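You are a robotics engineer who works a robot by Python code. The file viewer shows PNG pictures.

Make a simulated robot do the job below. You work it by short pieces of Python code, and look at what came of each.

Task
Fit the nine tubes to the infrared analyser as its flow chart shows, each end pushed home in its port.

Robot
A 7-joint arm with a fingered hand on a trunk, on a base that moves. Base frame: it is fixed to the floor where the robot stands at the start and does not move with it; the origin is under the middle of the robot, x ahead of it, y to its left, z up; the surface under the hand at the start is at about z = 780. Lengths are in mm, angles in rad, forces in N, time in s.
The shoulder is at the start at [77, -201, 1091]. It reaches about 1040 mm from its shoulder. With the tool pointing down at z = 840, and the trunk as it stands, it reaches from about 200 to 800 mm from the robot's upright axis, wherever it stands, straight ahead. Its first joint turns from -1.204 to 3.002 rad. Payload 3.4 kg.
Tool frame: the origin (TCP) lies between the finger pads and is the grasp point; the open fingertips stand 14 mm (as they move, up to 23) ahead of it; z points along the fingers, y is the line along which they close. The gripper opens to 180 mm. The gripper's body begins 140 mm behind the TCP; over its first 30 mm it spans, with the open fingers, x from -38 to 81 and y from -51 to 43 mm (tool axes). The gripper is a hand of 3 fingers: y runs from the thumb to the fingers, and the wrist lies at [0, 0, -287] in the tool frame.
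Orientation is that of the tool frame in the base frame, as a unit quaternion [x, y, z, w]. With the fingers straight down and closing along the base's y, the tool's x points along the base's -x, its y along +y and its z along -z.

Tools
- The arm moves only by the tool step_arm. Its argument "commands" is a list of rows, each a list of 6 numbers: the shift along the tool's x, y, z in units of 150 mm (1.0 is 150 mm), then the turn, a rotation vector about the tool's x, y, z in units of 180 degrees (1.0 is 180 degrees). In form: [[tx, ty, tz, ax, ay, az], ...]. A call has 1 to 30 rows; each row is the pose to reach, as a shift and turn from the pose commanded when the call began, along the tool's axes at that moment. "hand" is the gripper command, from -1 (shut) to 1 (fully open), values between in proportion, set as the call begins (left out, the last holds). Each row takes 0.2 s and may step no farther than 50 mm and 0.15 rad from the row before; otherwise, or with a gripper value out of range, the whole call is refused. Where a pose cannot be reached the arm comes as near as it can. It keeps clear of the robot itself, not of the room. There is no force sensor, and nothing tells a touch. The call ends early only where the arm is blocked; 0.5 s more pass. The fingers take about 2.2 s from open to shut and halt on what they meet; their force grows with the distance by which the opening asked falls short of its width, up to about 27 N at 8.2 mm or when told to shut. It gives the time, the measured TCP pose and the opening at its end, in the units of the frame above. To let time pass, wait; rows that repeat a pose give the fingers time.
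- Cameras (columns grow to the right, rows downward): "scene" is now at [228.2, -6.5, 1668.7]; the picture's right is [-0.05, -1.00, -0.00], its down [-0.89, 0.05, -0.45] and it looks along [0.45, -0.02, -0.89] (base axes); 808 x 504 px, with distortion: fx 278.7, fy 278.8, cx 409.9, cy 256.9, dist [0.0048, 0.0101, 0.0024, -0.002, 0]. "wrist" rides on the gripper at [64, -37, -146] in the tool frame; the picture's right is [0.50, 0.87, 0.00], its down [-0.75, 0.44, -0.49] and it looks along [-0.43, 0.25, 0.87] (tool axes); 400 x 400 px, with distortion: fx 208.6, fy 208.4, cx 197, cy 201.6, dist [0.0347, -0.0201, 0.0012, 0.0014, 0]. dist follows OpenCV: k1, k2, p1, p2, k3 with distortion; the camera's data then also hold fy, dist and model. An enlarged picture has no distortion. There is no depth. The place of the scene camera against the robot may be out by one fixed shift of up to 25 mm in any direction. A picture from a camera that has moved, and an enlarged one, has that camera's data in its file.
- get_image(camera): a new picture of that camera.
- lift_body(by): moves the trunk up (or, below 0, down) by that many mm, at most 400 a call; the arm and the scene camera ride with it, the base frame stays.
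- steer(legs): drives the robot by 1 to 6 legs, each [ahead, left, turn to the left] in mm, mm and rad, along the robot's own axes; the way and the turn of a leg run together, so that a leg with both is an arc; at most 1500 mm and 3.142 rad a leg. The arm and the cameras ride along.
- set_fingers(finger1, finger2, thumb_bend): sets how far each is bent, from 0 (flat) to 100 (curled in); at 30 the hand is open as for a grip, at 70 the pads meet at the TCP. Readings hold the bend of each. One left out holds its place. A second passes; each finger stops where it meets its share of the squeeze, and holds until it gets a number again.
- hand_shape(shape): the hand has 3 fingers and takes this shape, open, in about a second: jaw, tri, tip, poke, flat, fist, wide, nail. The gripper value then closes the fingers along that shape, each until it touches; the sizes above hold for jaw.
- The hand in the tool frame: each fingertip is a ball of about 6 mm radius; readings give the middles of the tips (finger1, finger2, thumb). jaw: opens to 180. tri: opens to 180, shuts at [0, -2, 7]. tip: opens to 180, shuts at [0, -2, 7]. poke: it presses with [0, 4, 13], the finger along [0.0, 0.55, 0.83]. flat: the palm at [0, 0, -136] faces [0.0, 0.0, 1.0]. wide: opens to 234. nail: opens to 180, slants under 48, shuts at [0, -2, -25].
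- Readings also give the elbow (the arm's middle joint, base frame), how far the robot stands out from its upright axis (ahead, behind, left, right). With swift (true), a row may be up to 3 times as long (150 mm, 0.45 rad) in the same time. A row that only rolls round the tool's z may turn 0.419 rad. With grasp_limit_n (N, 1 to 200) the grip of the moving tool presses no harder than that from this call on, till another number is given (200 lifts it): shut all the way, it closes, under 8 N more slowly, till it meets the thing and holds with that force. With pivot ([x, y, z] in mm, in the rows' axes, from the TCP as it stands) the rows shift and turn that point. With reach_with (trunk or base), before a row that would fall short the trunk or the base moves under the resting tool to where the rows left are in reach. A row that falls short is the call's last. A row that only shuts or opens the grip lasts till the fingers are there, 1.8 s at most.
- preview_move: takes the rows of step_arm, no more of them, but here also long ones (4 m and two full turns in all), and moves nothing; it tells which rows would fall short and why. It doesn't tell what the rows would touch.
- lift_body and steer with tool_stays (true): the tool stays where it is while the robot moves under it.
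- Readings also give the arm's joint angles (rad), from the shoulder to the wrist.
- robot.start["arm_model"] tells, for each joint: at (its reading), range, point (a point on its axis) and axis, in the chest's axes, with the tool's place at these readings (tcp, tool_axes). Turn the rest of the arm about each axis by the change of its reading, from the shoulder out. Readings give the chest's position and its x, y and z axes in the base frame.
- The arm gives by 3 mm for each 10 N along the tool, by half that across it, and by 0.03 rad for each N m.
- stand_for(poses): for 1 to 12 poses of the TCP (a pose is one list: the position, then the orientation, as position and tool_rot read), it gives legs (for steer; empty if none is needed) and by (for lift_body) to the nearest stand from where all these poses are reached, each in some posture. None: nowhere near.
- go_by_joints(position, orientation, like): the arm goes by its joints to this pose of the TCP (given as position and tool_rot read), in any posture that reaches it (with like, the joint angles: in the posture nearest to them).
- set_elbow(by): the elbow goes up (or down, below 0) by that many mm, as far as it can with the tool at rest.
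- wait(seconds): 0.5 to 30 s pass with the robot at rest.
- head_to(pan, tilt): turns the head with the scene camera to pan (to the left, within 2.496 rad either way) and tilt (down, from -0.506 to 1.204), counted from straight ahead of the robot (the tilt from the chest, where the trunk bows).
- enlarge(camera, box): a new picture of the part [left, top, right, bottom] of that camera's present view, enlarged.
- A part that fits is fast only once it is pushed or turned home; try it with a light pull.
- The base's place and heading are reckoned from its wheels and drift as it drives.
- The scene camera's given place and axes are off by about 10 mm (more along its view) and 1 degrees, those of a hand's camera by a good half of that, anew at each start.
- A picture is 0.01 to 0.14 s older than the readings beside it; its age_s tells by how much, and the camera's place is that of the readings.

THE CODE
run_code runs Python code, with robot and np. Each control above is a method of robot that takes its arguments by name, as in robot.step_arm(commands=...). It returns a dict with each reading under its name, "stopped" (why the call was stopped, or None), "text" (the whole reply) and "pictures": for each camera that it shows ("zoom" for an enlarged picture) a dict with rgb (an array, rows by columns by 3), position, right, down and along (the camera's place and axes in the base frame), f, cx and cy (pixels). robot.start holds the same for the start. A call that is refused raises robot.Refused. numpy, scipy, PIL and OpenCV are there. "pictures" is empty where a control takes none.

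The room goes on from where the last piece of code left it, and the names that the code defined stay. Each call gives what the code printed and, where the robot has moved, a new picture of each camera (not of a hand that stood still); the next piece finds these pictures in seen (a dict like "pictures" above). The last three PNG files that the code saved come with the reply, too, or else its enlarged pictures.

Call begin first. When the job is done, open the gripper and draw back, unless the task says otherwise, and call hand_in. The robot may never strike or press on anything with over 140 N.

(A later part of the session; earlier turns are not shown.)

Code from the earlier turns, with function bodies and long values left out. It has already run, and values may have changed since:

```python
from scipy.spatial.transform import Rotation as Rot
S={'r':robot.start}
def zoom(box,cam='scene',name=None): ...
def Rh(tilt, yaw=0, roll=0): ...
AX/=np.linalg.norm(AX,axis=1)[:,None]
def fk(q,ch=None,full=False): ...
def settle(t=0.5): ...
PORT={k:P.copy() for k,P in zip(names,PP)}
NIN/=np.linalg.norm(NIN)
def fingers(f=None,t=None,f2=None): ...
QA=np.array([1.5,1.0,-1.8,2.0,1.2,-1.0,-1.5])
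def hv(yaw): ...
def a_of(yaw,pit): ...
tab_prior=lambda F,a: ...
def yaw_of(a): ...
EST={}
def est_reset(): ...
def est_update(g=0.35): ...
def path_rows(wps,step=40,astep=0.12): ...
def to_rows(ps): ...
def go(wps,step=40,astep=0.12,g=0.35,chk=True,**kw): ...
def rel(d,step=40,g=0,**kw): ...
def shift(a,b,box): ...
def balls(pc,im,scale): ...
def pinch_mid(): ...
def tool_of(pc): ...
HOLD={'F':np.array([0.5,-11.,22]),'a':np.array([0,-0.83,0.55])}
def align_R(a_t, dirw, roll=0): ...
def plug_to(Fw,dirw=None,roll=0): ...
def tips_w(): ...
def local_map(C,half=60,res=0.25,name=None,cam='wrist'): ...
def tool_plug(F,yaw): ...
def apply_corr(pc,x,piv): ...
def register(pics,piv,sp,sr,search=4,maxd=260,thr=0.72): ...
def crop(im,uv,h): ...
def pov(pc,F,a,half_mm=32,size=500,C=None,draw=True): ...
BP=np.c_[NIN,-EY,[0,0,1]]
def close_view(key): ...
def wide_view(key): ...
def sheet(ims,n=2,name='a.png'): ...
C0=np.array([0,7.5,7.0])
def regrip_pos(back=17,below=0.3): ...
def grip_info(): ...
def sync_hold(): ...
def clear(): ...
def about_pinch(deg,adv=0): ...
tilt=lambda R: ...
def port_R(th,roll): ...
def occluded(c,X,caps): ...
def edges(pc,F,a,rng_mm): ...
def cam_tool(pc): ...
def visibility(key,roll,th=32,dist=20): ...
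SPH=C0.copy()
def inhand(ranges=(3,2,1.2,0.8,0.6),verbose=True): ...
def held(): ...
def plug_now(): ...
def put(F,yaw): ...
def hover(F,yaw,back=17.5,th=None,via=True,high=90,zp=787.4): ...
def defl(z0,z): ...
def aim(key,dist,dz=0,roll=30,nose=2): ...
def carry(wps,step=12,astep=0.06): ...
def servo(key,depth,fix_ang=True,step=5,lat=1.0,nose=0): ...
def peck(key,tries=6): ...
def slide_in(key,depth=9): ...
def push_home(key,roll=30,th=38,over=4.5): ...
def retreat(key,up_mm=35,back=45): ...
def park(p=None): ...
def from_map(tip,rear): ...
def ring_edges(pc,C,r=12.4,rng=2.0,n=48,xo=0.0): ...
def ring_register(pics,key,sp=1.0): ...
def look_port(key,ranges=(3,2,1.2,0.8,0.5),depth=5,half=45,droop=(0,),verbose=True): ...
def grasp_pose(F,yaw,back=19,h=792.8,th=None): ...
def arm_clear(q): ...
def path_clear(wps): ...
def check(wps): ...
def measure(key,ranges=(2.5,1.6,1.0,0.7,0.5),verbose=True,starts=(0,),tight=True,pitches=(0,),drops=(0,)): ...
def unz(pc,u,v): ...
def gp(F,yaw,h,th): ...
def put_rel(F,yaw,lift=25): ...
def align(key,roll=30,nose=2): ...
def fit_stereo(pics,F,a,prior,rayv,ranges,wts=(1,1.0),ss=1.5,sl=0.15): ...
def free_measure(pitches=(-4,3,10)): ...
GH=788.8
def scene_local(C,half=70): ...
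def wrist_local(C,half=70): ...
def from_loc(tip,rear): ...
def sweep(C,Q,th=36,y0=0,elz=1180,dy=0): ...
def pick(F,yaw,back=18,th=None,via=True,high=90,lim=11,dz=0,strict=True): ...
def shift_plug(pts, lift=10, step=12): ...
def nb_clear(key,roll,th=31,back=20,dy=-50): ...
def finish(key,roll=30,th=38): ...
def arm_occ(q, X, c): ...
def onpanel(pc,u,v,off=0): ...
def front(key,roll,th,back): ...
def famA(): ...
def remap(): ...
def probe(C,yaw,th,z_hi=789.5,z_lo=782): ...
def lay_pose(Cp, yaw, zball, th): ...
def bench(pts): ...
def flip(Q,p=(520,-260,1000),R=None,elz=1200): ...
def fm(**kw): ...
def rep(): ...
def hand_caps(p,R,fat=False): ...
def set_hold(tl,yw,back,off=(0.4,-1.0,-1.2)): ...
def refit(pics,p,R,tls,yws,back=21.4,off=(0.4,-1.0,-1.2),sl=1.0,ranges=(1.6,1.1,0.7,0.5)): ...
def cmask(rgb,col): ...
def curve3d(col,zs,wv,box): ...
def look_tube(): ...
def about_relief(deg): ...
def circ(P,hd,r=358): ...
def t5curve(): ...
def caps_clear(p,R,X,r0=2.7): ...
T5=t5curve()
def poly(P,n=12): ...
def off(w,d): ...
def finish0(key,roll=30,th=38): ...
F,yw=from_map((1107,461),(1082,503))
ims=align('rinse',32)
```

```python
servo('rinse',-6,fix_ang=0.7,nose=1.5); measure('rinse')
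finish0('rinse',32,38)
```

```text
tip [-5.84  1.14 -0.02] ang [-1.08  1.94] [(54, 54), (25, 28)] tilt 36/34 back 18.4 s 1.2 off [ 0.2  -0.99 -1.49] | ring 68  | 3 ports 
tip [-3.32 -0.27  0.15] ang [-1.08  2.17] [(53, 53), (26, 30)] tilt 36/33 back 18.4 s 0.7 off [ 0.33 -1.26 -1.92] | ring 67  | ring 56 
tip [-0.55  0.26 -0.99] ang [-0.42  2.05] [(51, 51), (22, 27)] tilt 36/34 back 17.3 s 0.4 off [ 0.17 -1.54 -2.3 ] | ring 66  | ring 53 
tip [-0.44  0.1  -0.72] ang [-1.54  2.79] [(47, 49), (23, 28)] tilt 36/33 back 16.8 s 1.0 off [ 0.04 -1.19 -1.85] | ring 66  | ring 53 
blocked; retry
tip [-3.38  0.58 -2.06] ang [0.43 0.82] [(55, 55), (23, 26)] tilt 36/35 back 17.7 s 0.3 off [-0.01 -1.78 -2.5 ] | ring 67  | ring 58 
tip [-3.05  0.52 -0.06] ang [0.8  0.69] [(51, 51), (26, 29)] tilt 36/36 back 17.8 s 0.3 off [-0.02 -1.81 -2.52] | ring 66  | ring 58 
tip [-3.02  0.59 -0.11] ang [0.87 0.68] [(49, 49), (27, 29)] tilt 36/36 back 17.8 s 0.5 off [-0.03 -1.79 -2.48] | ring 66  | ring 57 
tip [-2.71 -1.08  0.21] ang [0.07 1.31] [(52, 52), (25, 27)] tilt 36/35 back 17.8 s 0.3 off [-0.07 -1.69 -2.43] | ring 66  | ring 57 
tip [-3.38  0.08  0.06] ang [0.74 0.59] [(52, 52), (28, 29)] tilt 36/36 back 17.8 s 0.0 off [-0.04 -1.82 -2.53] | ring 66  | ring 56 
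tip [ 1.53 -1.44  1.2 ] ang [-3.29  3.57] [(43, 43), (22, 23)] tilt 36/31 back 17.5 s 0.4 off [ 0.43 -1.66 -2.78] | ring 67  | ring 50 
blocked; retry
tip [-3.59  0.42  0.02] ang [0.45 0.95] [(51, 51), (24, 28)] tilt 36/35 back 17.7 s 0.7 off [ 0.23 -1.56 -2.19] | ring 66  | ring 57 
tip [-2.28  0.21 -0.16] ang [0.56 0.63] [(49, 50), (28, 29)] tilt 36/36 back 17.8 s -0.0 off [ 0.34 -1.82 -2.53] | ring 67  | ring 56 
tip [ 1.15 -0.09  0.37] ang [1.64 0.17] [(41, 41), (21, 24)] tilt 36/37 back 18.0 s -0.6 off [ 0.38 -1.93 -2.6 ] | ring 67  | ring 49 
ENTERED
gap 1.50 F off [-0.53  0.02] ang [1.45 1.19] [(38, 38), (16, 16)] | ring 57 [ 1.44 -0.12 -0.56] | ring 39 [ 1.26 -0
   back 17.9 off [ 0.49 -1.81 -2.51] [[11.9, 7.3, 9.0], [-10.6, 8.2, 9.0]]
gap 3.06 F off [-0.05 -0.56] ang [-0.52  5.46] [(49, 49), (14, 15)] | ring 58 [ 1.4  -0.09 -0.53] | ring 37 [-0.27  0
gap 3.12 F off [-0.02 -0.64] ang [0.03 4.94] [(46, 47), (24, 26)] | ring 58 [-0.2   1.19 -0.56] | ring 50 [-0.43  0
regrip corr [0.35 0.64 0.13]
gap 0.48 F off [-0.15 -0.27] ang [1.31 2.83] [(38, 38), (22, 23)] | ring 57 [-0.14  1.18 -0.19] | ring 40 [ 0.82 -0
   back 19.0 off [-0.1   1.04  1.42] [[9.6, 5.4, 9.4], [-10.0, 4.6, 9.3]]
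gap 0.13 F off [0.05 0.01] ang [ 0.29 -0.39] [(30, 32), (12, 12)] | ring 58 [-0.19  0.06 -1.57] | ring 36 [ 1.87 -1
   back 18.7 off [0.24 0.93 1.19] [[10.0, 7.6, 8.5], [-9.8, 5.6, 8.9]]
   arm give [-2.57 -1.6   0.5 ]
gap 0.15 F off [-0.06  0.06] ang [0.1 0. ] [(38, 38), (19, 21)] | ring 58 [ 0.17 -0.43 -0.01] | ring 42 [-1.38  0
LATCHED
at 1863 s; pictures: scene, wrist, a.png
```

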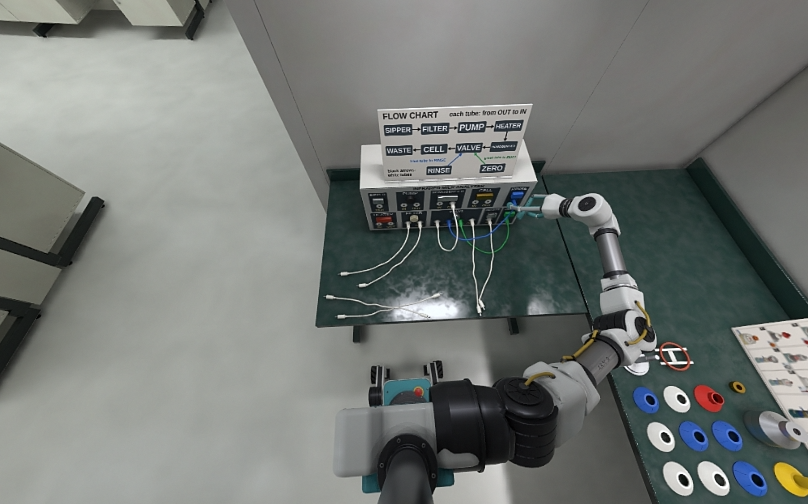

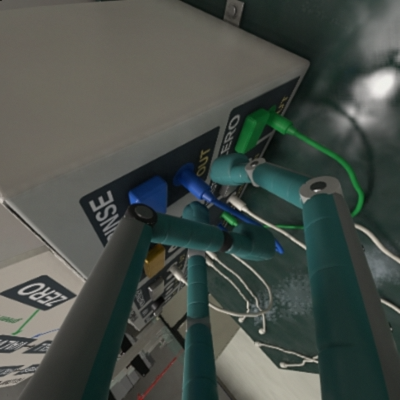

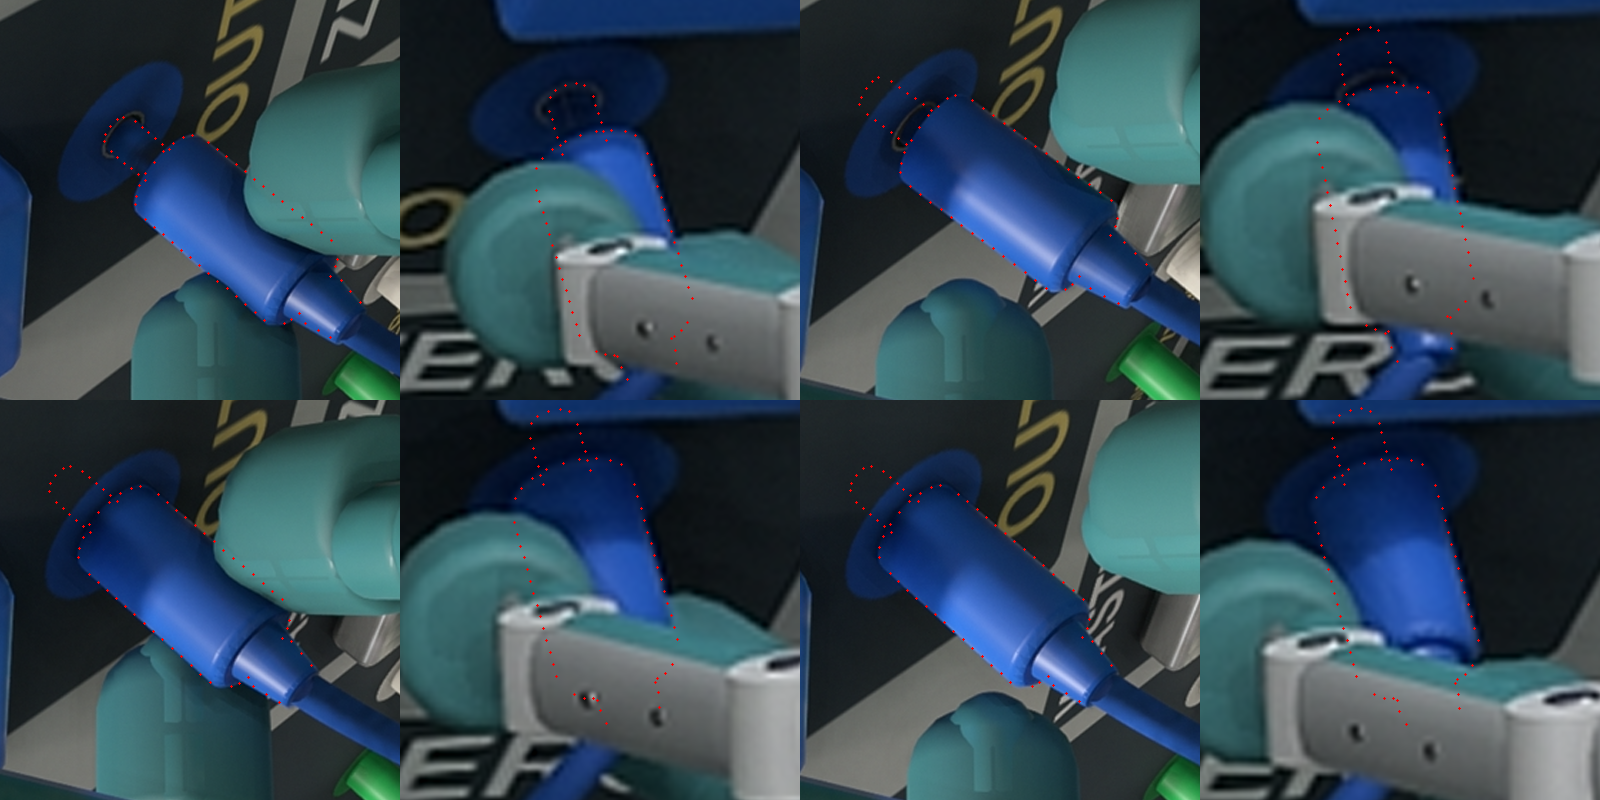

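```python
retreat('rinse'); im=remap(); z=zoom([400,170,560,330],'scene','b.png')
```

```text
at 1872 s; pictures: scene, wrist, a.png, b.png
```

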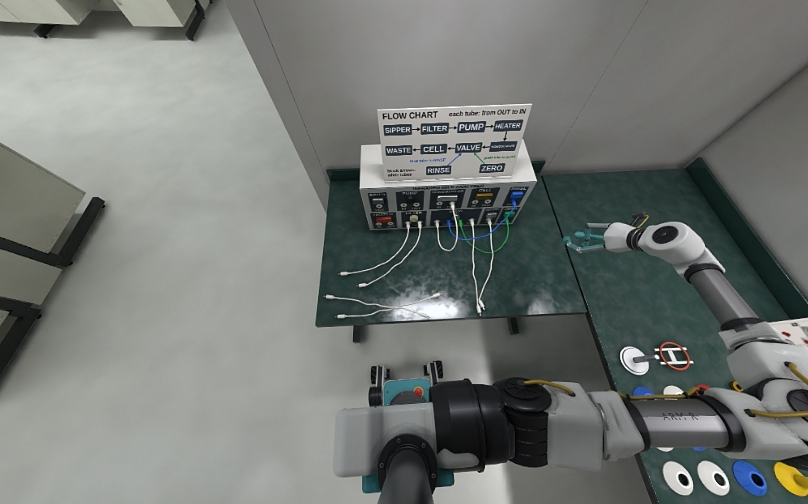

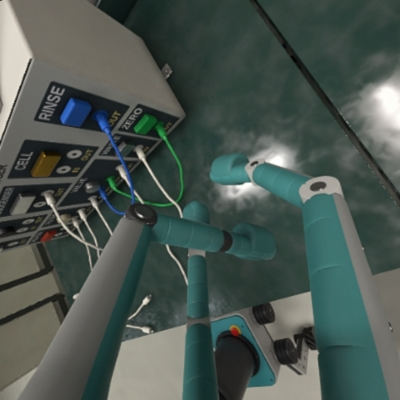

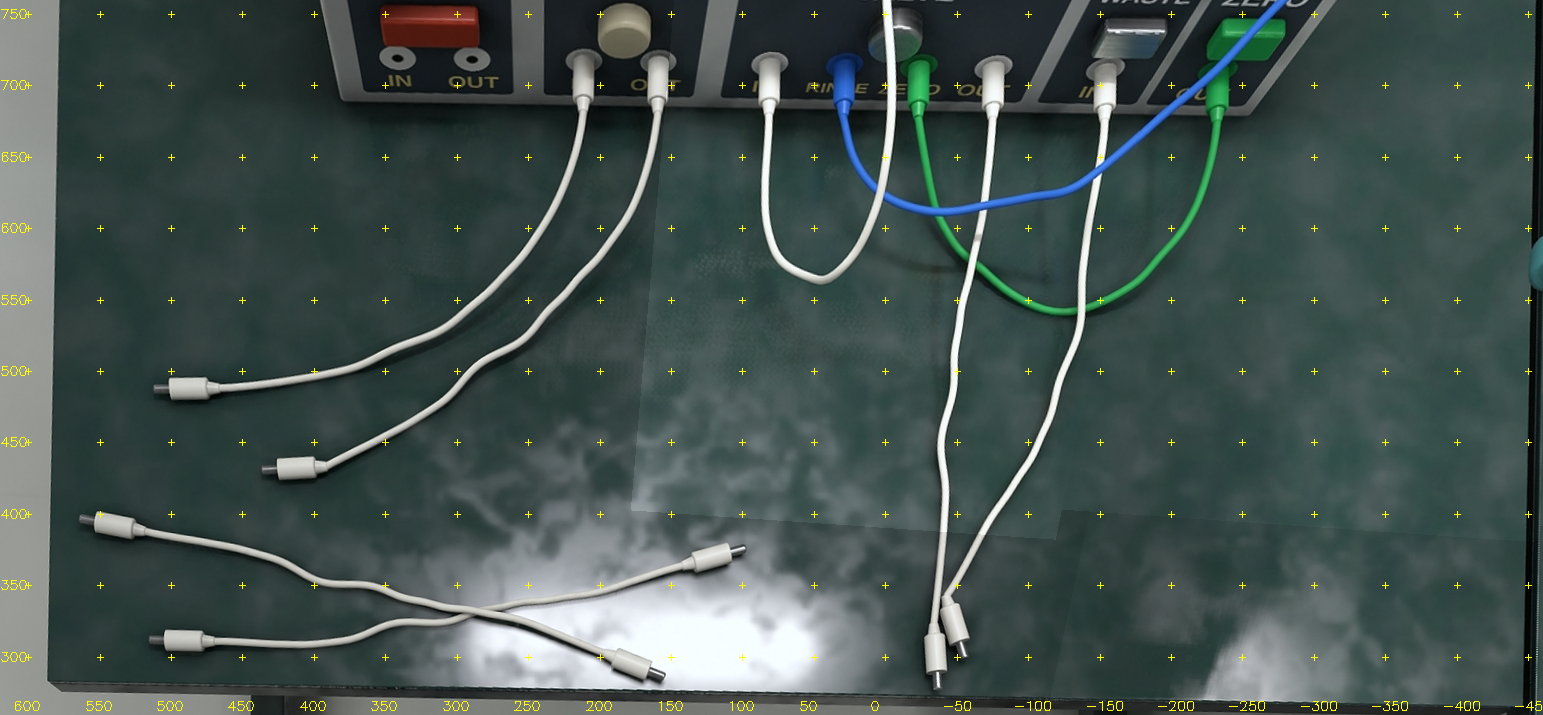

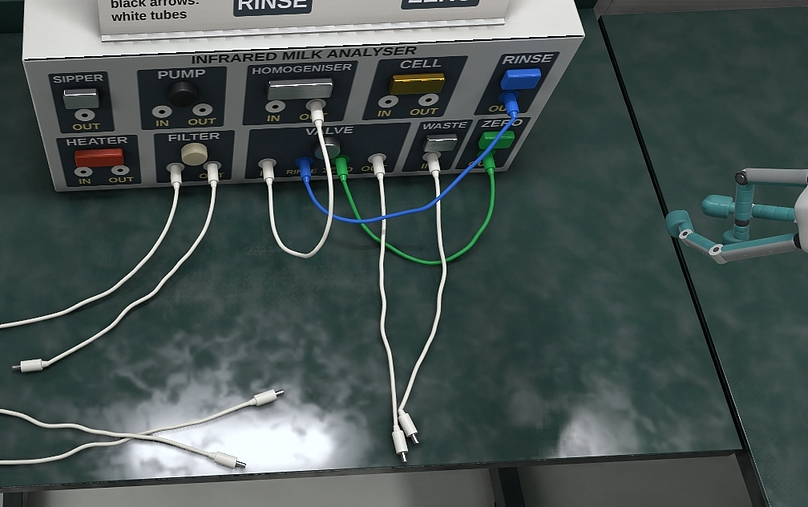

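```python
print(GH,C0,SPH)
fingers(66)
p,R=lay_pose((440,-103),-28,GH+0.5,33)
go([(np.array([470,-180,960.]),Rh(33,-28)),(p+[0,0,60],R),(p+[0,0,15],R,20)],g=0.5); settle(); est_update(0.3)
sheet(look_tube(),2); print(S['r']['position'],EST['p'])
```

```text
788.8 [0.  7.5 7. ] [0.  7.5 7. ]
[442.8, -105.8, 816.3] [ 442.55 -105.26  815.65]
at 1878 s; pictures: scene, wrist, a.png
```

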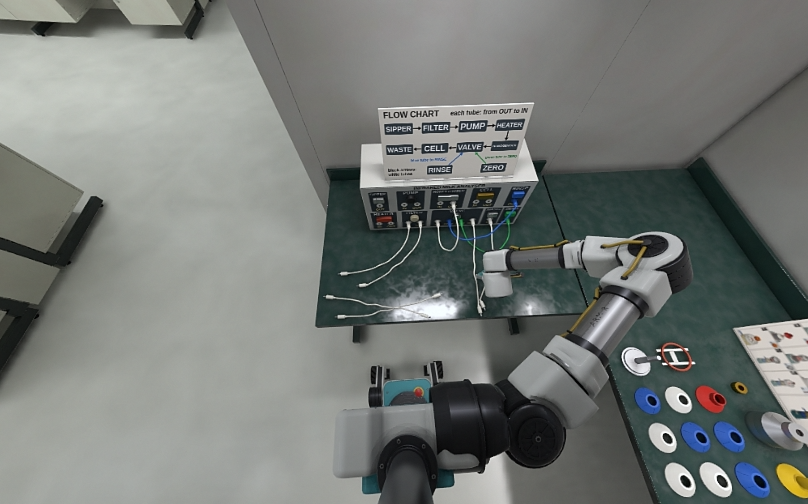

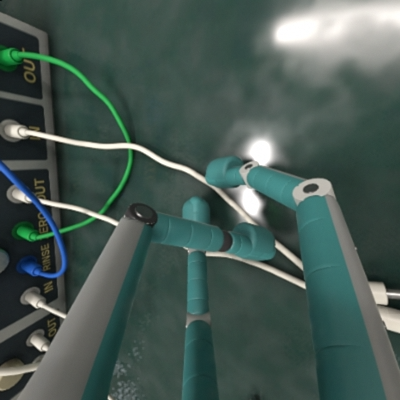

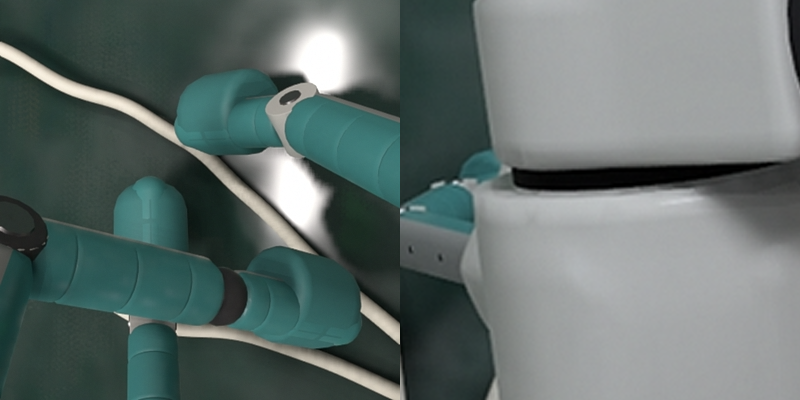

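```python
go([(p,R,4)],g=0,chk=False); settle(); i1=look_tube()[0]
p2,R2=lay_pose((440,-190),0,GH+0.5,33)
go([(p2,R2,7)],g=0,astep=0.05); settle(); i2=look_tube()[0]; sheet([i1,i2],2,'b.png')
fingers(64); rel([0,0,50],step=10,g=0.4); im=remap()
```

```text
at 1893 s; pictures: scene, wrist, b.png, a.png
```

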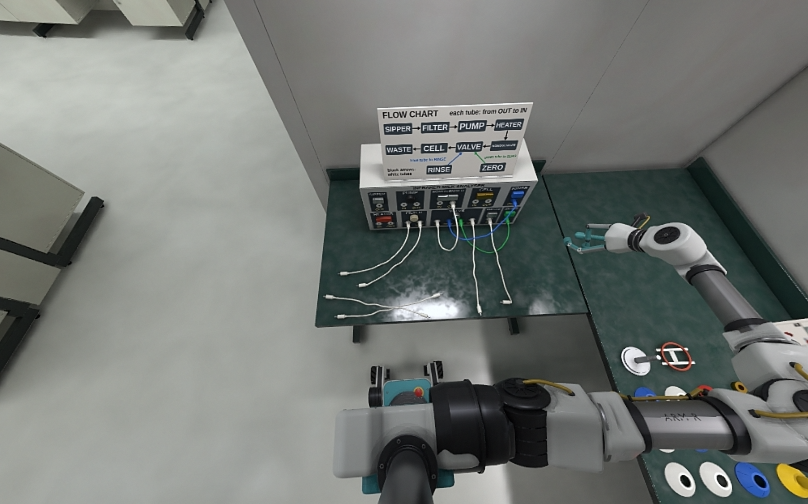

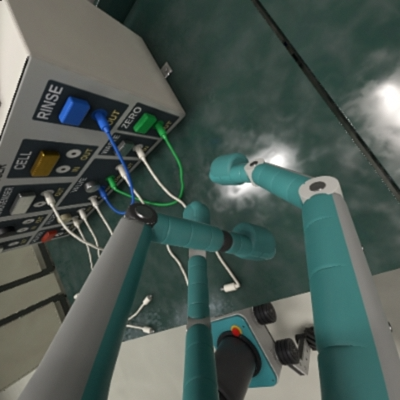

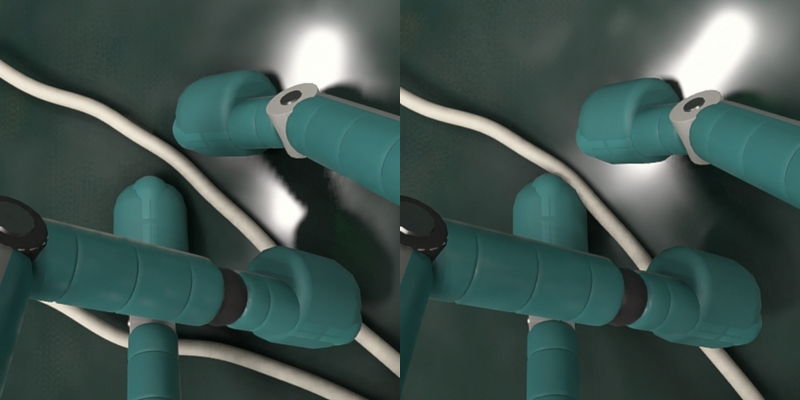

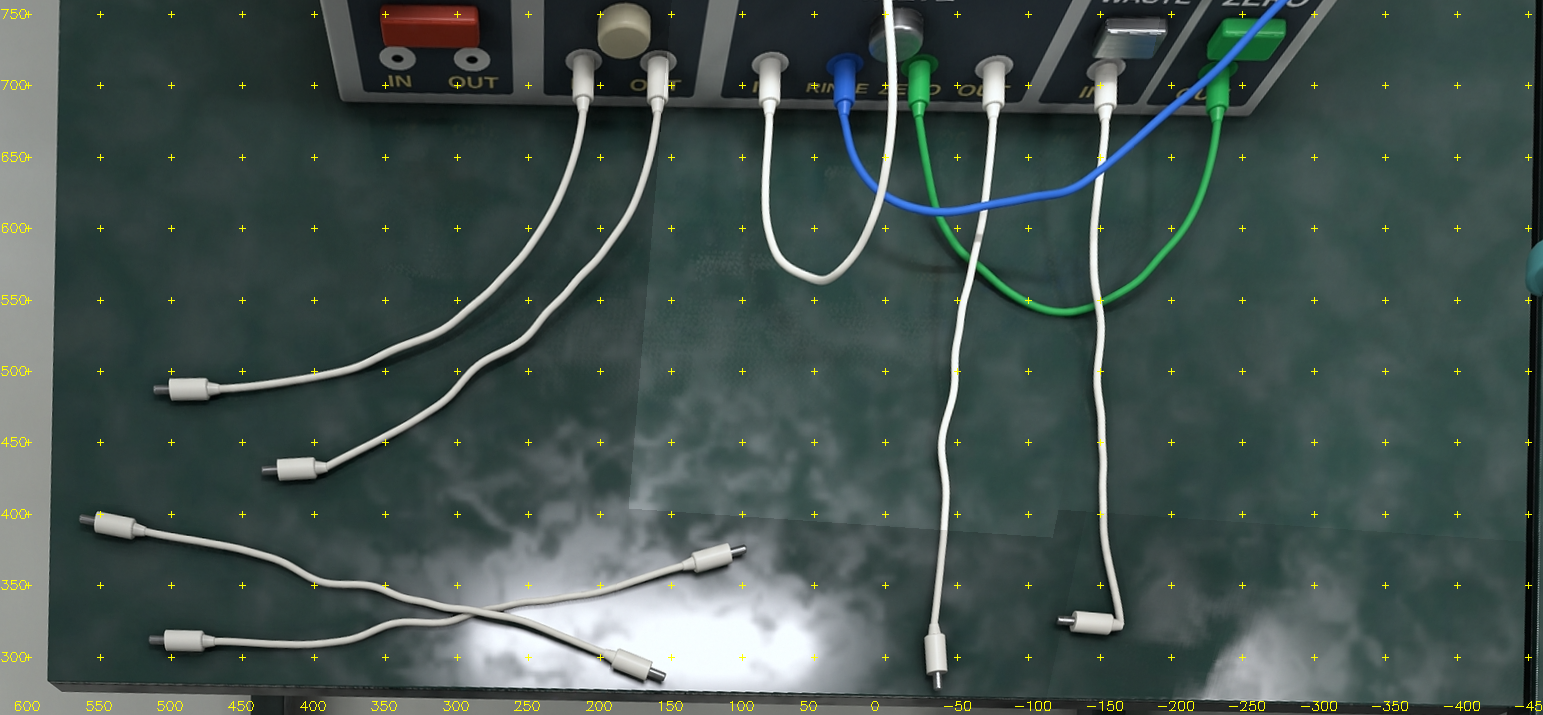

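```python
from scipy.optimize import minimize
def rod(lower,boot,T0=None,L=328,N=20,Lg=75.):
    A=PORT[lower]-NIN*36; h=L/N; t0=-NIN; boot=np.array(boot,float)
    if T0 is None: T0=np.tile(t0,(N,1))+np.linspace(0,1,N)[:,None]*[0,0.01,0.01]
    def E(v):
        V=v.reshape(N,3); n=np.linalg.norm(V,axis=1)[:,None]; T=V/n; X=A+h*np.cumsum(T,0)
        D=np.diff(np.vstack([t0,T]),axis=0); wd=np.r_[2,np.ones(N-1)][:,None]
        pen=np.maximum(0,783-X[:,2]); e=X[-1]-boot
        val=0.5*(wd*D**2).sum()/h+h*(X[:,2]-780).sum()/Lg**3+0.5e-3*(pen**2).sum()+0.5e-3*(e@e)+0.01*((n-1)**2).sum()
        gX=np.zeros((N,3)); gX[:,2]=h/Lg**3-1e-3*pen; gX[-1]+=1e-3*e
        gT=h*np.cumsum(gX[::-1],0)[::-1]+wd*D/h; gT[:-1]-=D[1:]/h
        gV=(gT-T*(gT*T).sum(1)[:,None])/n+0.02*(n-1)*T
        return val*100,gV.ravel()*100
    r=minimize(E,T0.ravel(),jac=True,method='L-BFGS-B',options=dict(maxiter=3000)); T=r.x.reshape(N,3); T/=np.linalg.norm(T,axis=1)[:,None]
    return np.vstack([A,A+h*np.cumsum(T,0)]),T
def rod_path(lower,boots):
    T=None; out=[]; prev=None
    for b in boots:
        b=np.array(b,float)
        for s in ([1] if prev is None else np.linspace(0,1,5)[1:]): X,T=rod(lower,b if prev is None else prev+s*(b-prev),T)
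        prev=b; out.append(X); print(np.round(b),'tangent hd %.0f elev %.0f'%(yaw_of(T[-1]),np.degrees(np.arcsin(T[-1][2]))),'chord %.0f'%np.linalg.norm(b-X[0]),'min x %.0f, low z %.0f at'%(X[:,0].min(),X[:,2].min()),np.round(X[X[:,2].argmin(),:2]))
    return out
_=rod_path('valve_out',[(328,-37,787),(345,-55,850),(385,-120,900),(450,-180,930),(520,-190,950),(570,-140,965),(592,-70,962),(648,-54,955)])
```

```text
[328. -37. 787.] tangent hd 175 elev 5 chord 324 min x 328, low z 783 at [442. -48.]
[345. -55. 850.] tangent hd 178 elev 40 chord 304 min x 345, low z 785 at [491. -59.]
[ 385. -120.  900.] tangent hd -162 elev 63 chord 278 min x 385, low z 788 at [509. -84.]
[ 450. -180.  930.] tangent hd -123 elev 77 chord 250 min x 450, low z 790 at [ 533. -103.]
[ 520. -190.  950.] tangent hd -24 elev 81 chord 216 min x 511, low z 790 at [ 552. -103.]
[ 570. -140.  965.] tangent hd 28 elev 66 chord 174 min x 527, low z 790 at [552. -99.]
[592. -70. 962.] tangent hd 7 elev 48 chord 143 min x 510, low z 791 at [559. -66.]
[648. -54. 955.] tangent hd -65 elev 48 chord 125 min x 571, low z 793 at [574. -25.]
at 1893 s; pictures: none, as the robot has not moved
```

```python
F,yw=from_map((938,688),(935,633)); print(F,yw)
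flip(QA)
go([(np.array([440,-160,980.]),Rh(28,-100)),(np.array([340,-60,930.]),Rh(33,-170))],g=0.5); print(S['r']['joint angles'],S['r']['elbow'])
pg,Rg=grasp_pose(F,yw,19,GH,37); print(check([(pg,Rg)]),path_clear([(pg,Rg)]))
```

```text
[290.16 -35.96 787.4 ] -176.87786953788444
Traceback (most recent call last):
  File "code70", line 11, in path_clear
    q,ok=ik(p,R,q,iters=20,margin=0.0); out.append(arm_clear(q))
         ~~^^^^^^^^^^^^^^^^^^^^^^^^^^^
  File "code11", line 20, in ik
    pp,RR,pts,axs=fk(q,ch,True)
                  ~~^^^^^^^^^^^
  File "code11", line 14, in fk
    Ri=rod(AX[i],q[i]-Q0[i]); t=t+R@(PT[i]-Ri@PT[i]);R=R@Ri
  File "code199", line 3, in rod
    A=PORT[lower]-NIN*36; h=L/N; t0=-NIN; boot=np.array(boot,float)
      ~~~~^^^^^^^
TypeError: unhashable type: 'numpy.ndarray'
at 1893 s; pictures: scene, wrist
```

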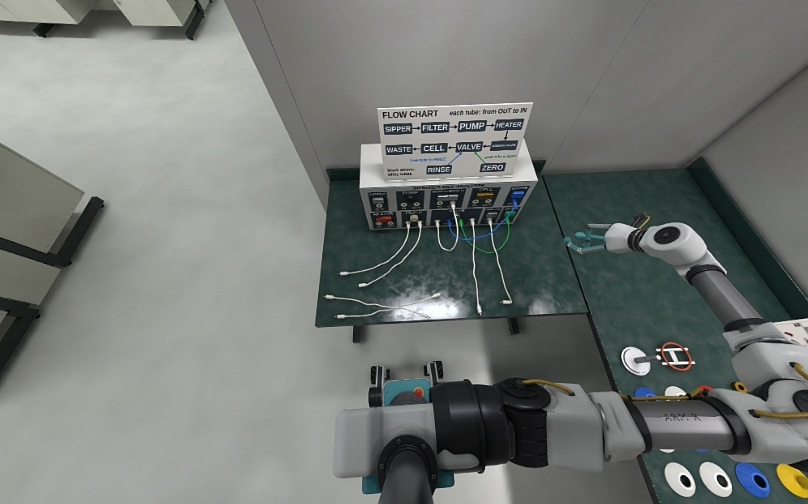

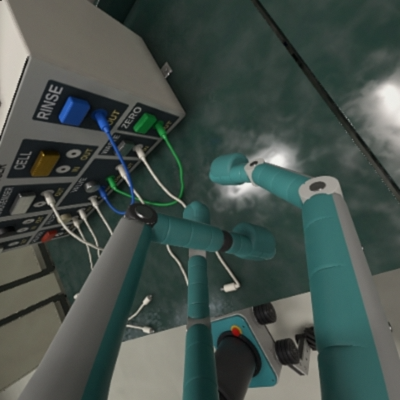

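```python
tube_model=rod
def rod(a,t):
    K=np.array([[0,-a[2],a[1]],[a[2],0,-a[0]],[-a[1],a[0],0]]); return np.eye(3)+np.sin(t)*K+(1-np.cos(t))*(K@K)
def rod_path(lower,boots):
    T=None; out=[]; prev=None
    for b in boots:
        b=np.array(b,float)
        for s in ([1] if prev is None else np.linspace(0,1,5)[1:]): X,T=tube_model(lower,b if prev is None else prev+s*(b-prev),T)
        prev=b; out.append(X); print(np.round(b),'tangent hd %.0f elev %.0f'%(yaw_of(T[-1]),np.degrees(np.arcsin(T[-1][2]))),'chord %.0f'%np.linalg.norm(b-X[0]),'min x %.0f, low z %.0f at'%(X[:,0].min(),X[:,2].min()),np.round(X[X[:,2].argmin(),:2]))
    return out
import types,dis
def gnames(co):
    s={i.argval for i in dis.get_instructions(co) if i.opname=='LOAD_GLOBAL'}
    for c in co.co_consts:
        if isinstance(c,types.CodeType): s|=gnames(c)
    return s
used={}
for k,v in list(globals().items()):
    if isinstance(v,types.FunctionType) and v.__globals__ is globals():
        for n_ in gnames(v.__code__): used.setdefault(n_,[]).append(k)
for n_ in ['poly','off','GR','T5','ro','names','rod','p','R','F','z','r','p0','R0','p2','R2','i1','i2','im','ims','w','wps','yw','a','b','n','roll','k','v']: 
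    if n_ in used: print(n_,used[n_])
print(sorted(used))
print(np.linalg.norm(AX,axis=1)); print(fk(np.array(S['r']['joint angles']))[0],S['r']['position'])
```

```text
names ['resid']
rod ['fk']
['AX', 'BP', 'C0', 'CP', 'CT_P', 'CT_R', 'DY', 'EST', 'EY', 'EZ', 'FILLED', 'GB', 'GH', 'HOLD', 'Image', 'NIN', 'OBS', 'PARK', 'PARKA', 'PORT', 'PT', 'PYAW', 'Q0', 'QN', 'RINGR', 'RINGX', 'RNG', 'Rh', 'Rot', 'RuntimeError', 'S', 'SDR', 'SDT', 'SG', 'SPH', 'TA0', 'TCP0', 'TH', 'VIEWS', 'WDR', 'WDT', '_check0', '_edges0', '_hc0', '_hc1', 'a_of', 'about_pinch', 'abs', 'aim', 'align_R', 'any', 'apply_corr', 'arm_clear', 'bool', 'camR', 'cam_tool', 'carry', 'check', 'chest', 'cmask', 'cv2', 'd', 'defl', 'dict', 'dis', 'dv', 'edges', 'enumerate', 'est_reset', 'est_update', 'famA', 'findport', 'fingers', 'fit_plug', 'fit_stereo', 'fixc', 'fk', 'float', 'free_measure', 'fsn', 'fw', 'gaussian_filter', 'gnames', 'go', 'grasp_pose', 'grid', 'grip_info', 'hand_caps', 'held', 'hover', 'hv', 'ik', 'ik_el', 'img', 'inhand', 'int', 'is_teal', 'isinstance', 'key', 'least_squares', 'len', 'list', 'look_port', 'm2w', 'map_coordinates', 'max', 'measure', 'min', 'minimize', 'move', 'names', 'np', 'nv', 'occluded', 'patch', 'path_clear', 'path_rows', 'peck', 'pinch_mid', 'pj', 'plug_now', 'plug_pts', 'plug_to', 'port_R', 'pose', 'pov', 'print', 'proj', 'push_home', 'range', 'ray', 'register', 'regrip_pos', 'rel', 'retreat', 'ring_edges', 'ring_register', 'rng', 'robot', 'rod', 'round', 'rows_to', 'sample', 'servo', 'set_hold', 'settle', 'sheet', 'shift', 'slide_in', 'so', 'sorted', 'str', 'sum', 'sz', 'table_map', 'table_tiles', 'tiles', 'tilt', 'to_rows', 'tool_of', 'top', 'tube_model', 'types', 'unpack', 'upd', 'wide_view', 'wz', 'yaw_of', 'zc', 'zip', 'zoom', 'zz']
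[1. 1. 1. 1. 1. 1. 1.]
[ 466.09 -330.77 1034.05] [468.5, -331.4, 1030.6]
at 1893 s; pictures: none, as the robot has not moved
```

```python
flip(QA)
go([(np.array([440,-160,980.]),Rh(28,-100)),(np.array([340,-60,930.]),Rh(33,-170))],g=0.5); print(S['r']['joint angles'],S['r']['elbow'])
pg,Rg=grasp_pose(F,yw,19,GH,37); print(check([(pg,Rg)]),path_clear([(pg,Rg)]))
```

```text
True [ 0.45  1.37 -0.45  2.05  0.98 -1.33 -2.2 ]
t: 1899.9
position: [518.6, -259.9, 999.9]
tool_rot: [-0.554, 0.791, -0.213, 0.149]
grip_width: 50.4
shape: fingers
bend: [64.0, 64.0, 100.0]
fingertips: [[17.6, 10.6, 7.7], [-16.8, 10.4, 7.0], [0.0, 
[1.504, 1.517, -1.484, 2.098, 1.114, -1.251, -2.14] [31.0, -320.9, 1230.4]
[1.707, 0.986, -1.888, 1.927, 1.937, -1.768, 0.752] [211.0, -240.7, 1282.4]
every row is in reach (array([124,  99]), array([ 1.48,  0.89, -1.97,  1.81,  1.86, -1.55,  0.8 ]))
at 1906 s; pictures: scene, wrist
```

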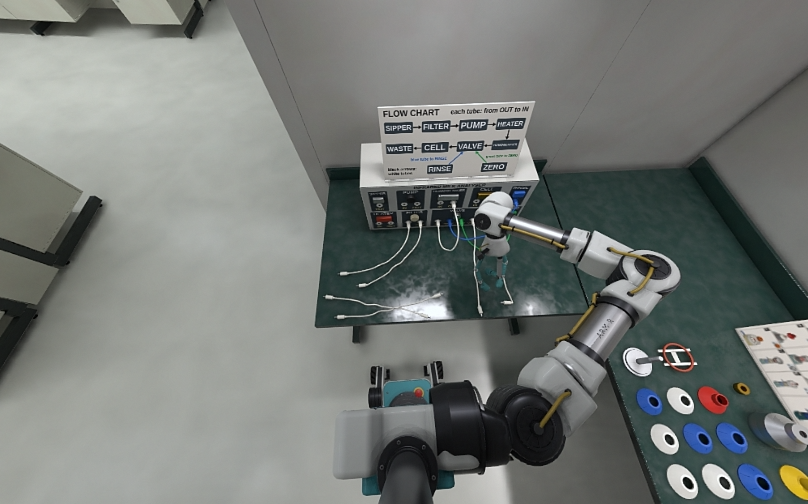

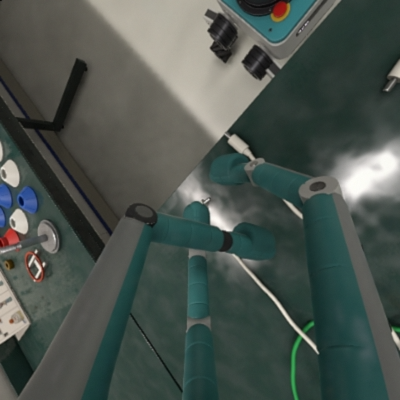

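```python
ims=pick(F,yw,back=18,th=37,lim=12,high=60); sheet(ims,3)
def boot_to(B,hd,roll=0): return plug_to(np.array(B,float)+hv(hd)*36,hv(hd),roll)
for ro_ in (30,-50,-65):
    wps=[boot_to((450,-195,890),-100),boot_to((525,-205,925),-55),boot_to((575,-140,955),-20,ro_*0.5),aim('cell_in',45,5,ro_),aim('cell_in',-10,0,ro_)]
    print(ro_,path_clear(wps),visibility('cell_in',ro_))
```

```text
plug [288.4  -35.56 788.01] yaw -177.5 pitch 1.3 [(52, 55)] moved [-1.76  0.4   0.61]
at table: shift [-0.03  0.78 -0.59] [(57, 58)] z meas/cmd 799.1/798.9 finger defl [-0.22  0.02] [-0.9  -0.41]
inhand F [-0.54 -6.1  20.05] a [-0.05 -0.81  0.58] tilt 35.4 back 16.3 off [-0.01 -0.99 -1.38] [(49, 49)] [[11.4, 5.0, 8.9], [-10.9, 7.4, 9.5]]
30 (array([ 47, 123]), array([ 1.82,  1.13, -2.15,  1.79,  1.41, -0.4 , -2.14])) 30/33
-50 (array([ 52, 123]), array([ 1.77,  0.52, -2.38,  1.79,  0.67, -1.53, -1.8 ])) 31/33
-65 (array([ 46, 123]), array([ 1.72,  0.37, -2.49,  1.69,  0.67, -1.67, -1.83])) 30/33
at 1916 s; pictures: scene, wrist, a.png
```

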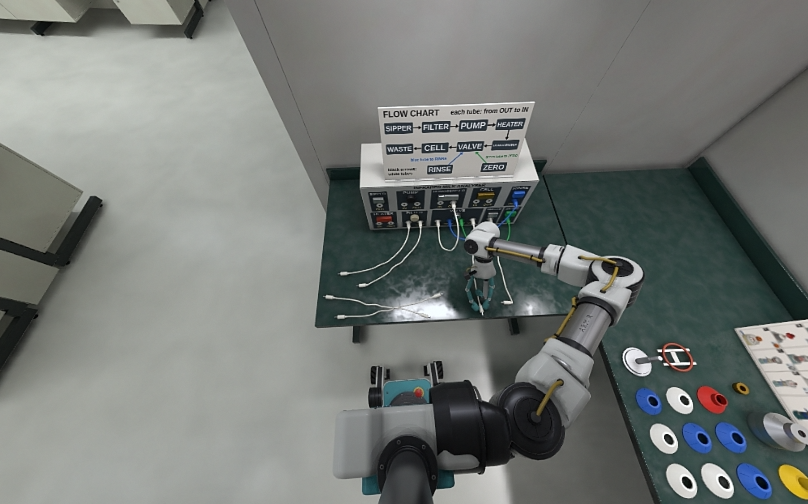

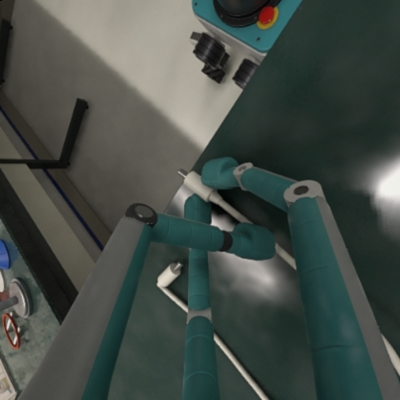

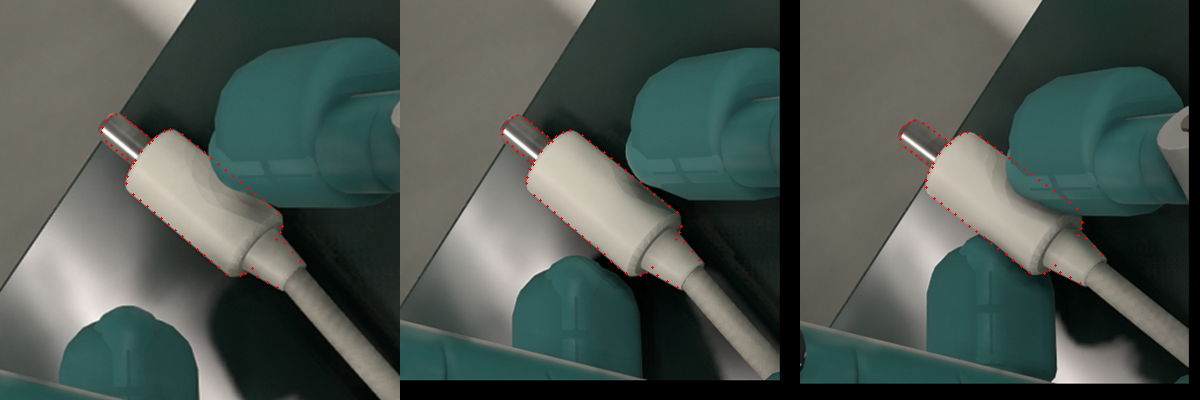

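```python
def carry_chk(wps,step=10,astep=0.06,mint=22):
    ims=[]
    for w in wps:
        carry([w],step=step,astep=astep); ims.append(inhand())
        if abs(HOLD['a'][0])>0.17 or np.degrees(np.arcsin(HOLD['a'][2]))<mint or HOLD['q']<25: print('STOPPED'); sheet(ims,min(3,len(ims))); return False
    sheet(ims,min(3,len(ims))); return True
carry_chk([boot_to((342,-55,835),-172),boot_to((385,-125,865),-140),boot_to((450,-190,890),-100)])
z=zoom([400,170,560,330],'scene','b.png')
```

```text
inhand F [-1.1  -6.4  19.51] a [-0.09 -0.83  0.55] tilt 33.1 back 16.5 off [-0.06 -1.03 -1.57] [(46, 49)] [[11.4, 5.0, 8.9], [-10.9, 7.7, 8.9]]
inhand F [-1.57 -6.41 19.23] a [-0.12 -0.84  0.53] tilt 31.8 back 16.4 off [-0.2  -1.04 -1.7 ] [(48, 48)] [[11.4, 5.0, 8.9], [-10.9, 7.7, 8.9]]
inhand F [-1.75 -6.72 18.41] a [-0.15 -0.86  0.48] tilt 28.8 back 16.4 off [-0.15 -1.02 -1.87] [(52, 53)] [[11.4, 5.0, 8.9], [-10.4, 7.8, 8.4]]
at 1924 s; pictures: scene, wrist, a.png, b.png
```

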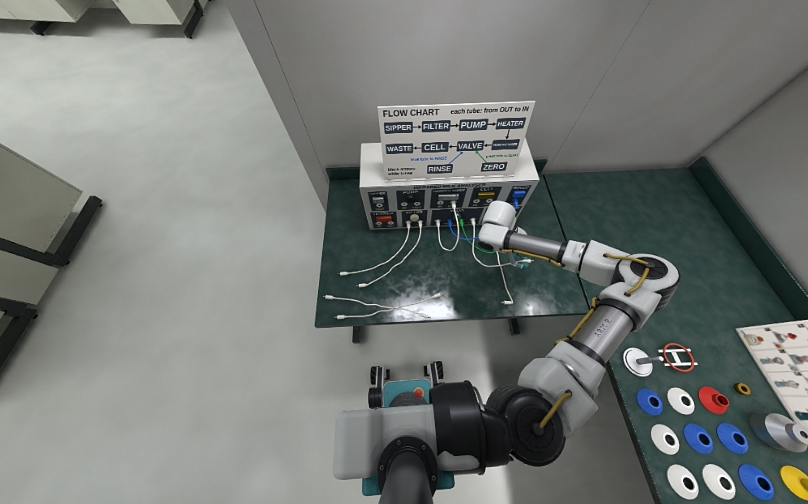

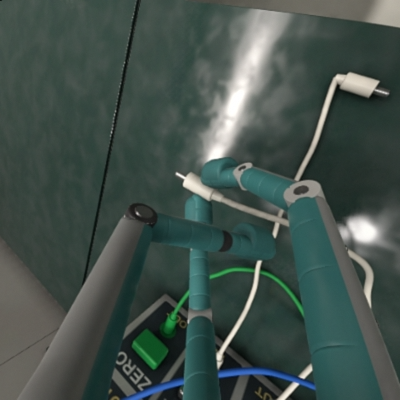

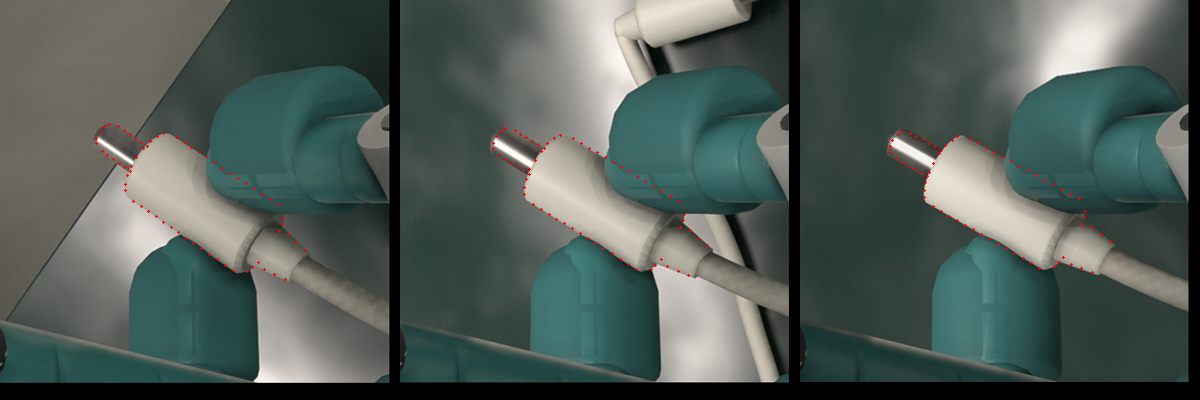

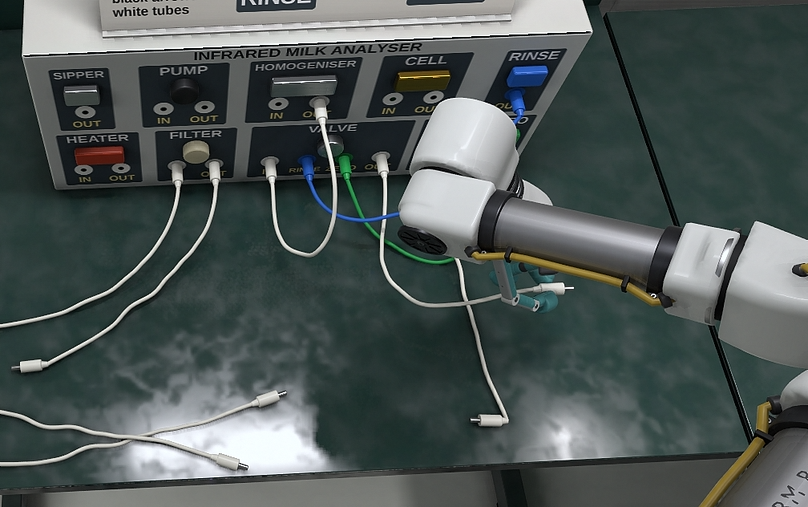

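```python
def plane_path(lower,uvphi,side=-1,Lg=1e4,lag=0):
    # boot positions in a plane through the lower port's axis; returns poses that follow the tube's free tangent. side -1: loop on the right
    A=PORT[lower]-NIN*36; T=None; prev=None; out=[]; ey=BP[:,1]*side
    for q in uvphi:
        u,v,phi=q[:3]; b=A-NIN*u+ey*v
        seq=[A-NIN*(322+(u-322)*s)+ey*(v*np.sin(s*np.pi/2)) for s in np.linspace(0.1,1,6)] if prev is None else [prev+s*(b-prev) for s in (0.5,1)]
        for bb in seq: X,T=tube_model(lower,bb,T,Lg=Lg)
        prev=b; t=1.5*T[-1]-0.5*T[-2]; hd=yaw_of(t)
        Rp=Rot.from_rotvec(NIN*np.radians(phi*side)).as_matrix()
        print('u %d v %d phi %d -> free heading %.0f'%(u,v,phi,hd),'boot',np.round(A+Rp@(b-A)),'apex u %.0f'%((A-X)@NIN).max())
        if len(q)>3 and q[3] is not None: hd=q[3]
        ro_=q[4] if len(q)>4 else phi
        Rr=Rot.from_rotvec(NIN*np.radians(ro_*side)).as_matrix(); dirw=Rp@hv(hd)
        R=Rr@align_R(HOLD['a'],Rr.T@dirw,0); Fw=A+Rp@(b-A)+dirw*36
        out.append((Fw-R@HOLD['F'],R))
    return out
print(plug_now(),BP)
wps=plane_path('valve_out',[(198,140,25),(170,160,28),(135,170,33),(100,165,42),(70,150,58),(58,138,76),(56,130,94)])
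```

```text
(array([ 444.95, -225.54,  891.44]), array([-0.07, -0.99,  0.11])) [[ 1.    0.02  0.  ]
 [-0.02  1.    0.  ]
 [ 0.   -0.    1.  ]]
u 198 v 140 phi 25 -> free heading -76 boot [ 448. -187.  889.] apex u 208
u 170 v 160 phi 28 -> free heading -66 boot [ 475. -202.  905.] apex u 193
u 135 v 170 phi 33 -> free heading -53 boot [ 510. -203.  923.] apex u 178
u 100 v 165 phi 42 -> free heading -37 boot [ 546. -184.  940.] apex u 166
u 70 v 150 phi 58 -> free heading -21 boot [ 576. -142.  957.] apex u 159
u 58 v 138 phi 76 -> free heading -12 boot [589. -96. 964.] apex u 156
u 56 v 130 phi 94 -> free heading -9 boot [592. -53. 960.] apex u 157
at 1924 s; pictures: none, as the robot has not moved
```

```python
BL=poly([(650,36,830),(600,25,832),(572,-10,840),(570,-60,855),(580,-115,880),(615,-165,925),(646,-204,955)])
for ro_ in (-35,-40,-45,-50,-55,-60,-72):
    print(ro_,[caps_clear(*aim('cell_in',d_,0,ro_,0),T5) for d_ in (45,20,0,-10)],visibility('cell_in',ro_))
wps=plane_path('valve_out',[(198,140,25,-80,15),(170,160,28,-66,25),(135,170,33,-53,33),(100,165,42,-37,40),(70,150,58,-20,45),(58,138,76,-8,47)])+[aim('cell_in',45,3,-47,0)]
print(check(wps),path_clear(wps))
print([(float(caps_clear(p,R,T5)),float(caps_clear(p,R,BL))) for p,R in wps])
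```

```text
-35 [np.float64(16.7), np.float64(12.3), np.float64(10.8), np.float64(10.0)] 0/0
-40 [np.float64(11.0), np.float64(5.7), np.float64(4.3), np.float64(3.5)] 29/29
-45 [np.float64(6.1), np.float64(0.3), np.float64(-0.9), np.float64(-1.5)] 32/34
-50 [np.float64(3.4), np.float64(-2.2), np.float64(-3.8), np.float64(-4.6)] 31/33
-55 [np.float64(-0.3), np.float64(-6.8), np.float64(-8.0), np.float64(-8.1)] 30/33
-60 [np.float64(-3.3), np.float64(-10.7), np.float64(-9.5), np.float64(-9.1)] 30/33
-72 [np.float64(-9.2), np.float64(1.0), np.float64(3.9), np.float64(4.7)] 29/32
u 198 v 140 phi 25 -> free heading -76 boot [ 448. -187.  889.] apex u 208
u 170 v 160 phi 28 -> free heading -66 boot [ 475. -202.  905.] apex u 193
u 135 v 170 phi 33 -> free heading -53 boot [ 510. -203.  923.] apex u 178
u 100 v 165 phi 42 -> free heading -37 boot [ 546. -184.  940.] apex u 166
u 70 v 150 phi 58 -> free heading -21 boot [ 576. -142.  957.] apex u 159
u 58 v 138 phi 76 -> free heading -12 boot [589. -96. 964.] apex u 156
every row is in reach (array([ 84, 175]), array([ 1.87,  0.47, -2.42,  1.9 ,  0.91, -1.6 , -1.62]))
[(112.7, 83.3), (116.9, 72.4), (105.5, 52.8), (86.7, 29.3), (69.2, 25.9), (43.2, 61.0), (6.2, 82.4)]
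at 1924 s; pictures: scene, wrist
```

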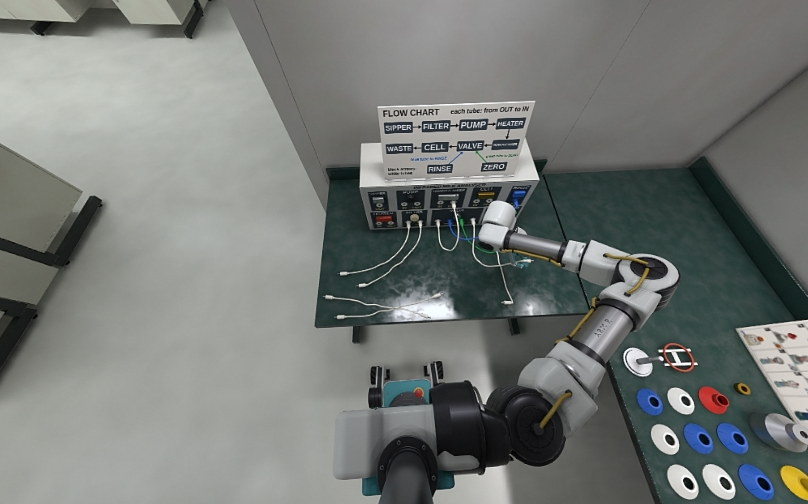

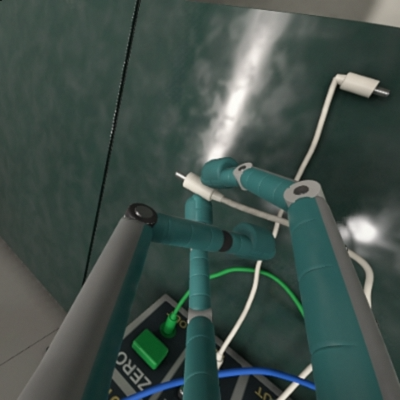

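```python
def plane_pose(lower,u,v,phi,hd,ro_,side=-1):
    A=PORT[lower]-NIN*36; d_=-NIN*u+BP[:,1]*side*v
    Rp=Rot.from_rotvec(NIN*np.radians(phi*side)).as_matrix(); Rr=Rot.from_rotvec(NIN*np.radians(ro_*side)).as_matrix(); dirw=Rp@hv(hd)
    R=Rr@align_R(HOLD['a'],Rr.T@dirw,0); return A+Rp@d_+dirw*36-R@HOLD['F'],R
def plane_go(lower,qs,side=-1,mint=20,maxx=0.25):
    ims=[]
    for q in qs:
        carry([plane_pose(lower,*q,side=side)],step=10,astep=0.06); ims.append(inhand())
        if abs(HOLD['a'][0])>maxx or np.degrees(np.arcsin(HOLD['a'][2]))<mint or HOLD['q']<25: print('STOPPED'); sheet(ims,min(3,len(ims))); return False
    sheet(ims,min(3,len(ims))); return True
plane_go('valve_out',[(198,140,25,-76,20),(170,160,28,-62,27),(135,170,33,-50,33)])
z=zoom([400,170,560,330],'scene','b.png')
```

```text
inhand F [-1.29 -6.98 18.26] a [-0.11 -0.89  0.45] tilt 26.4 back 16.4 off [ 0.06 -1.17 -2.33] [(51, 53)] [[11.4, 5.0, 8.9], [-10.4, 7.8, 8.4]]
inhand F [-1.11 -7.05 18.06] a [-0.1  -0.89  0.44] tilt 26.2 back 16.3 off [-0.01 -1.09 -2.2 ] [(51, 54)] [[11.4, 5.0, 8.9], [-10.4, 7.8, 8.4]]
inhand F [-0.97 -7.12 17.65] a [-0.1  -0.89  0.44] tilt 26.0 back 16.2 off [-0.23 -0.91 -1.92] [(52, 53)] [[11.4, 5.0, 8.9], [-10.4, 7.8, 8.4]]
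at 1931 s; pictures: scene, wrist, a.png, b.png
```

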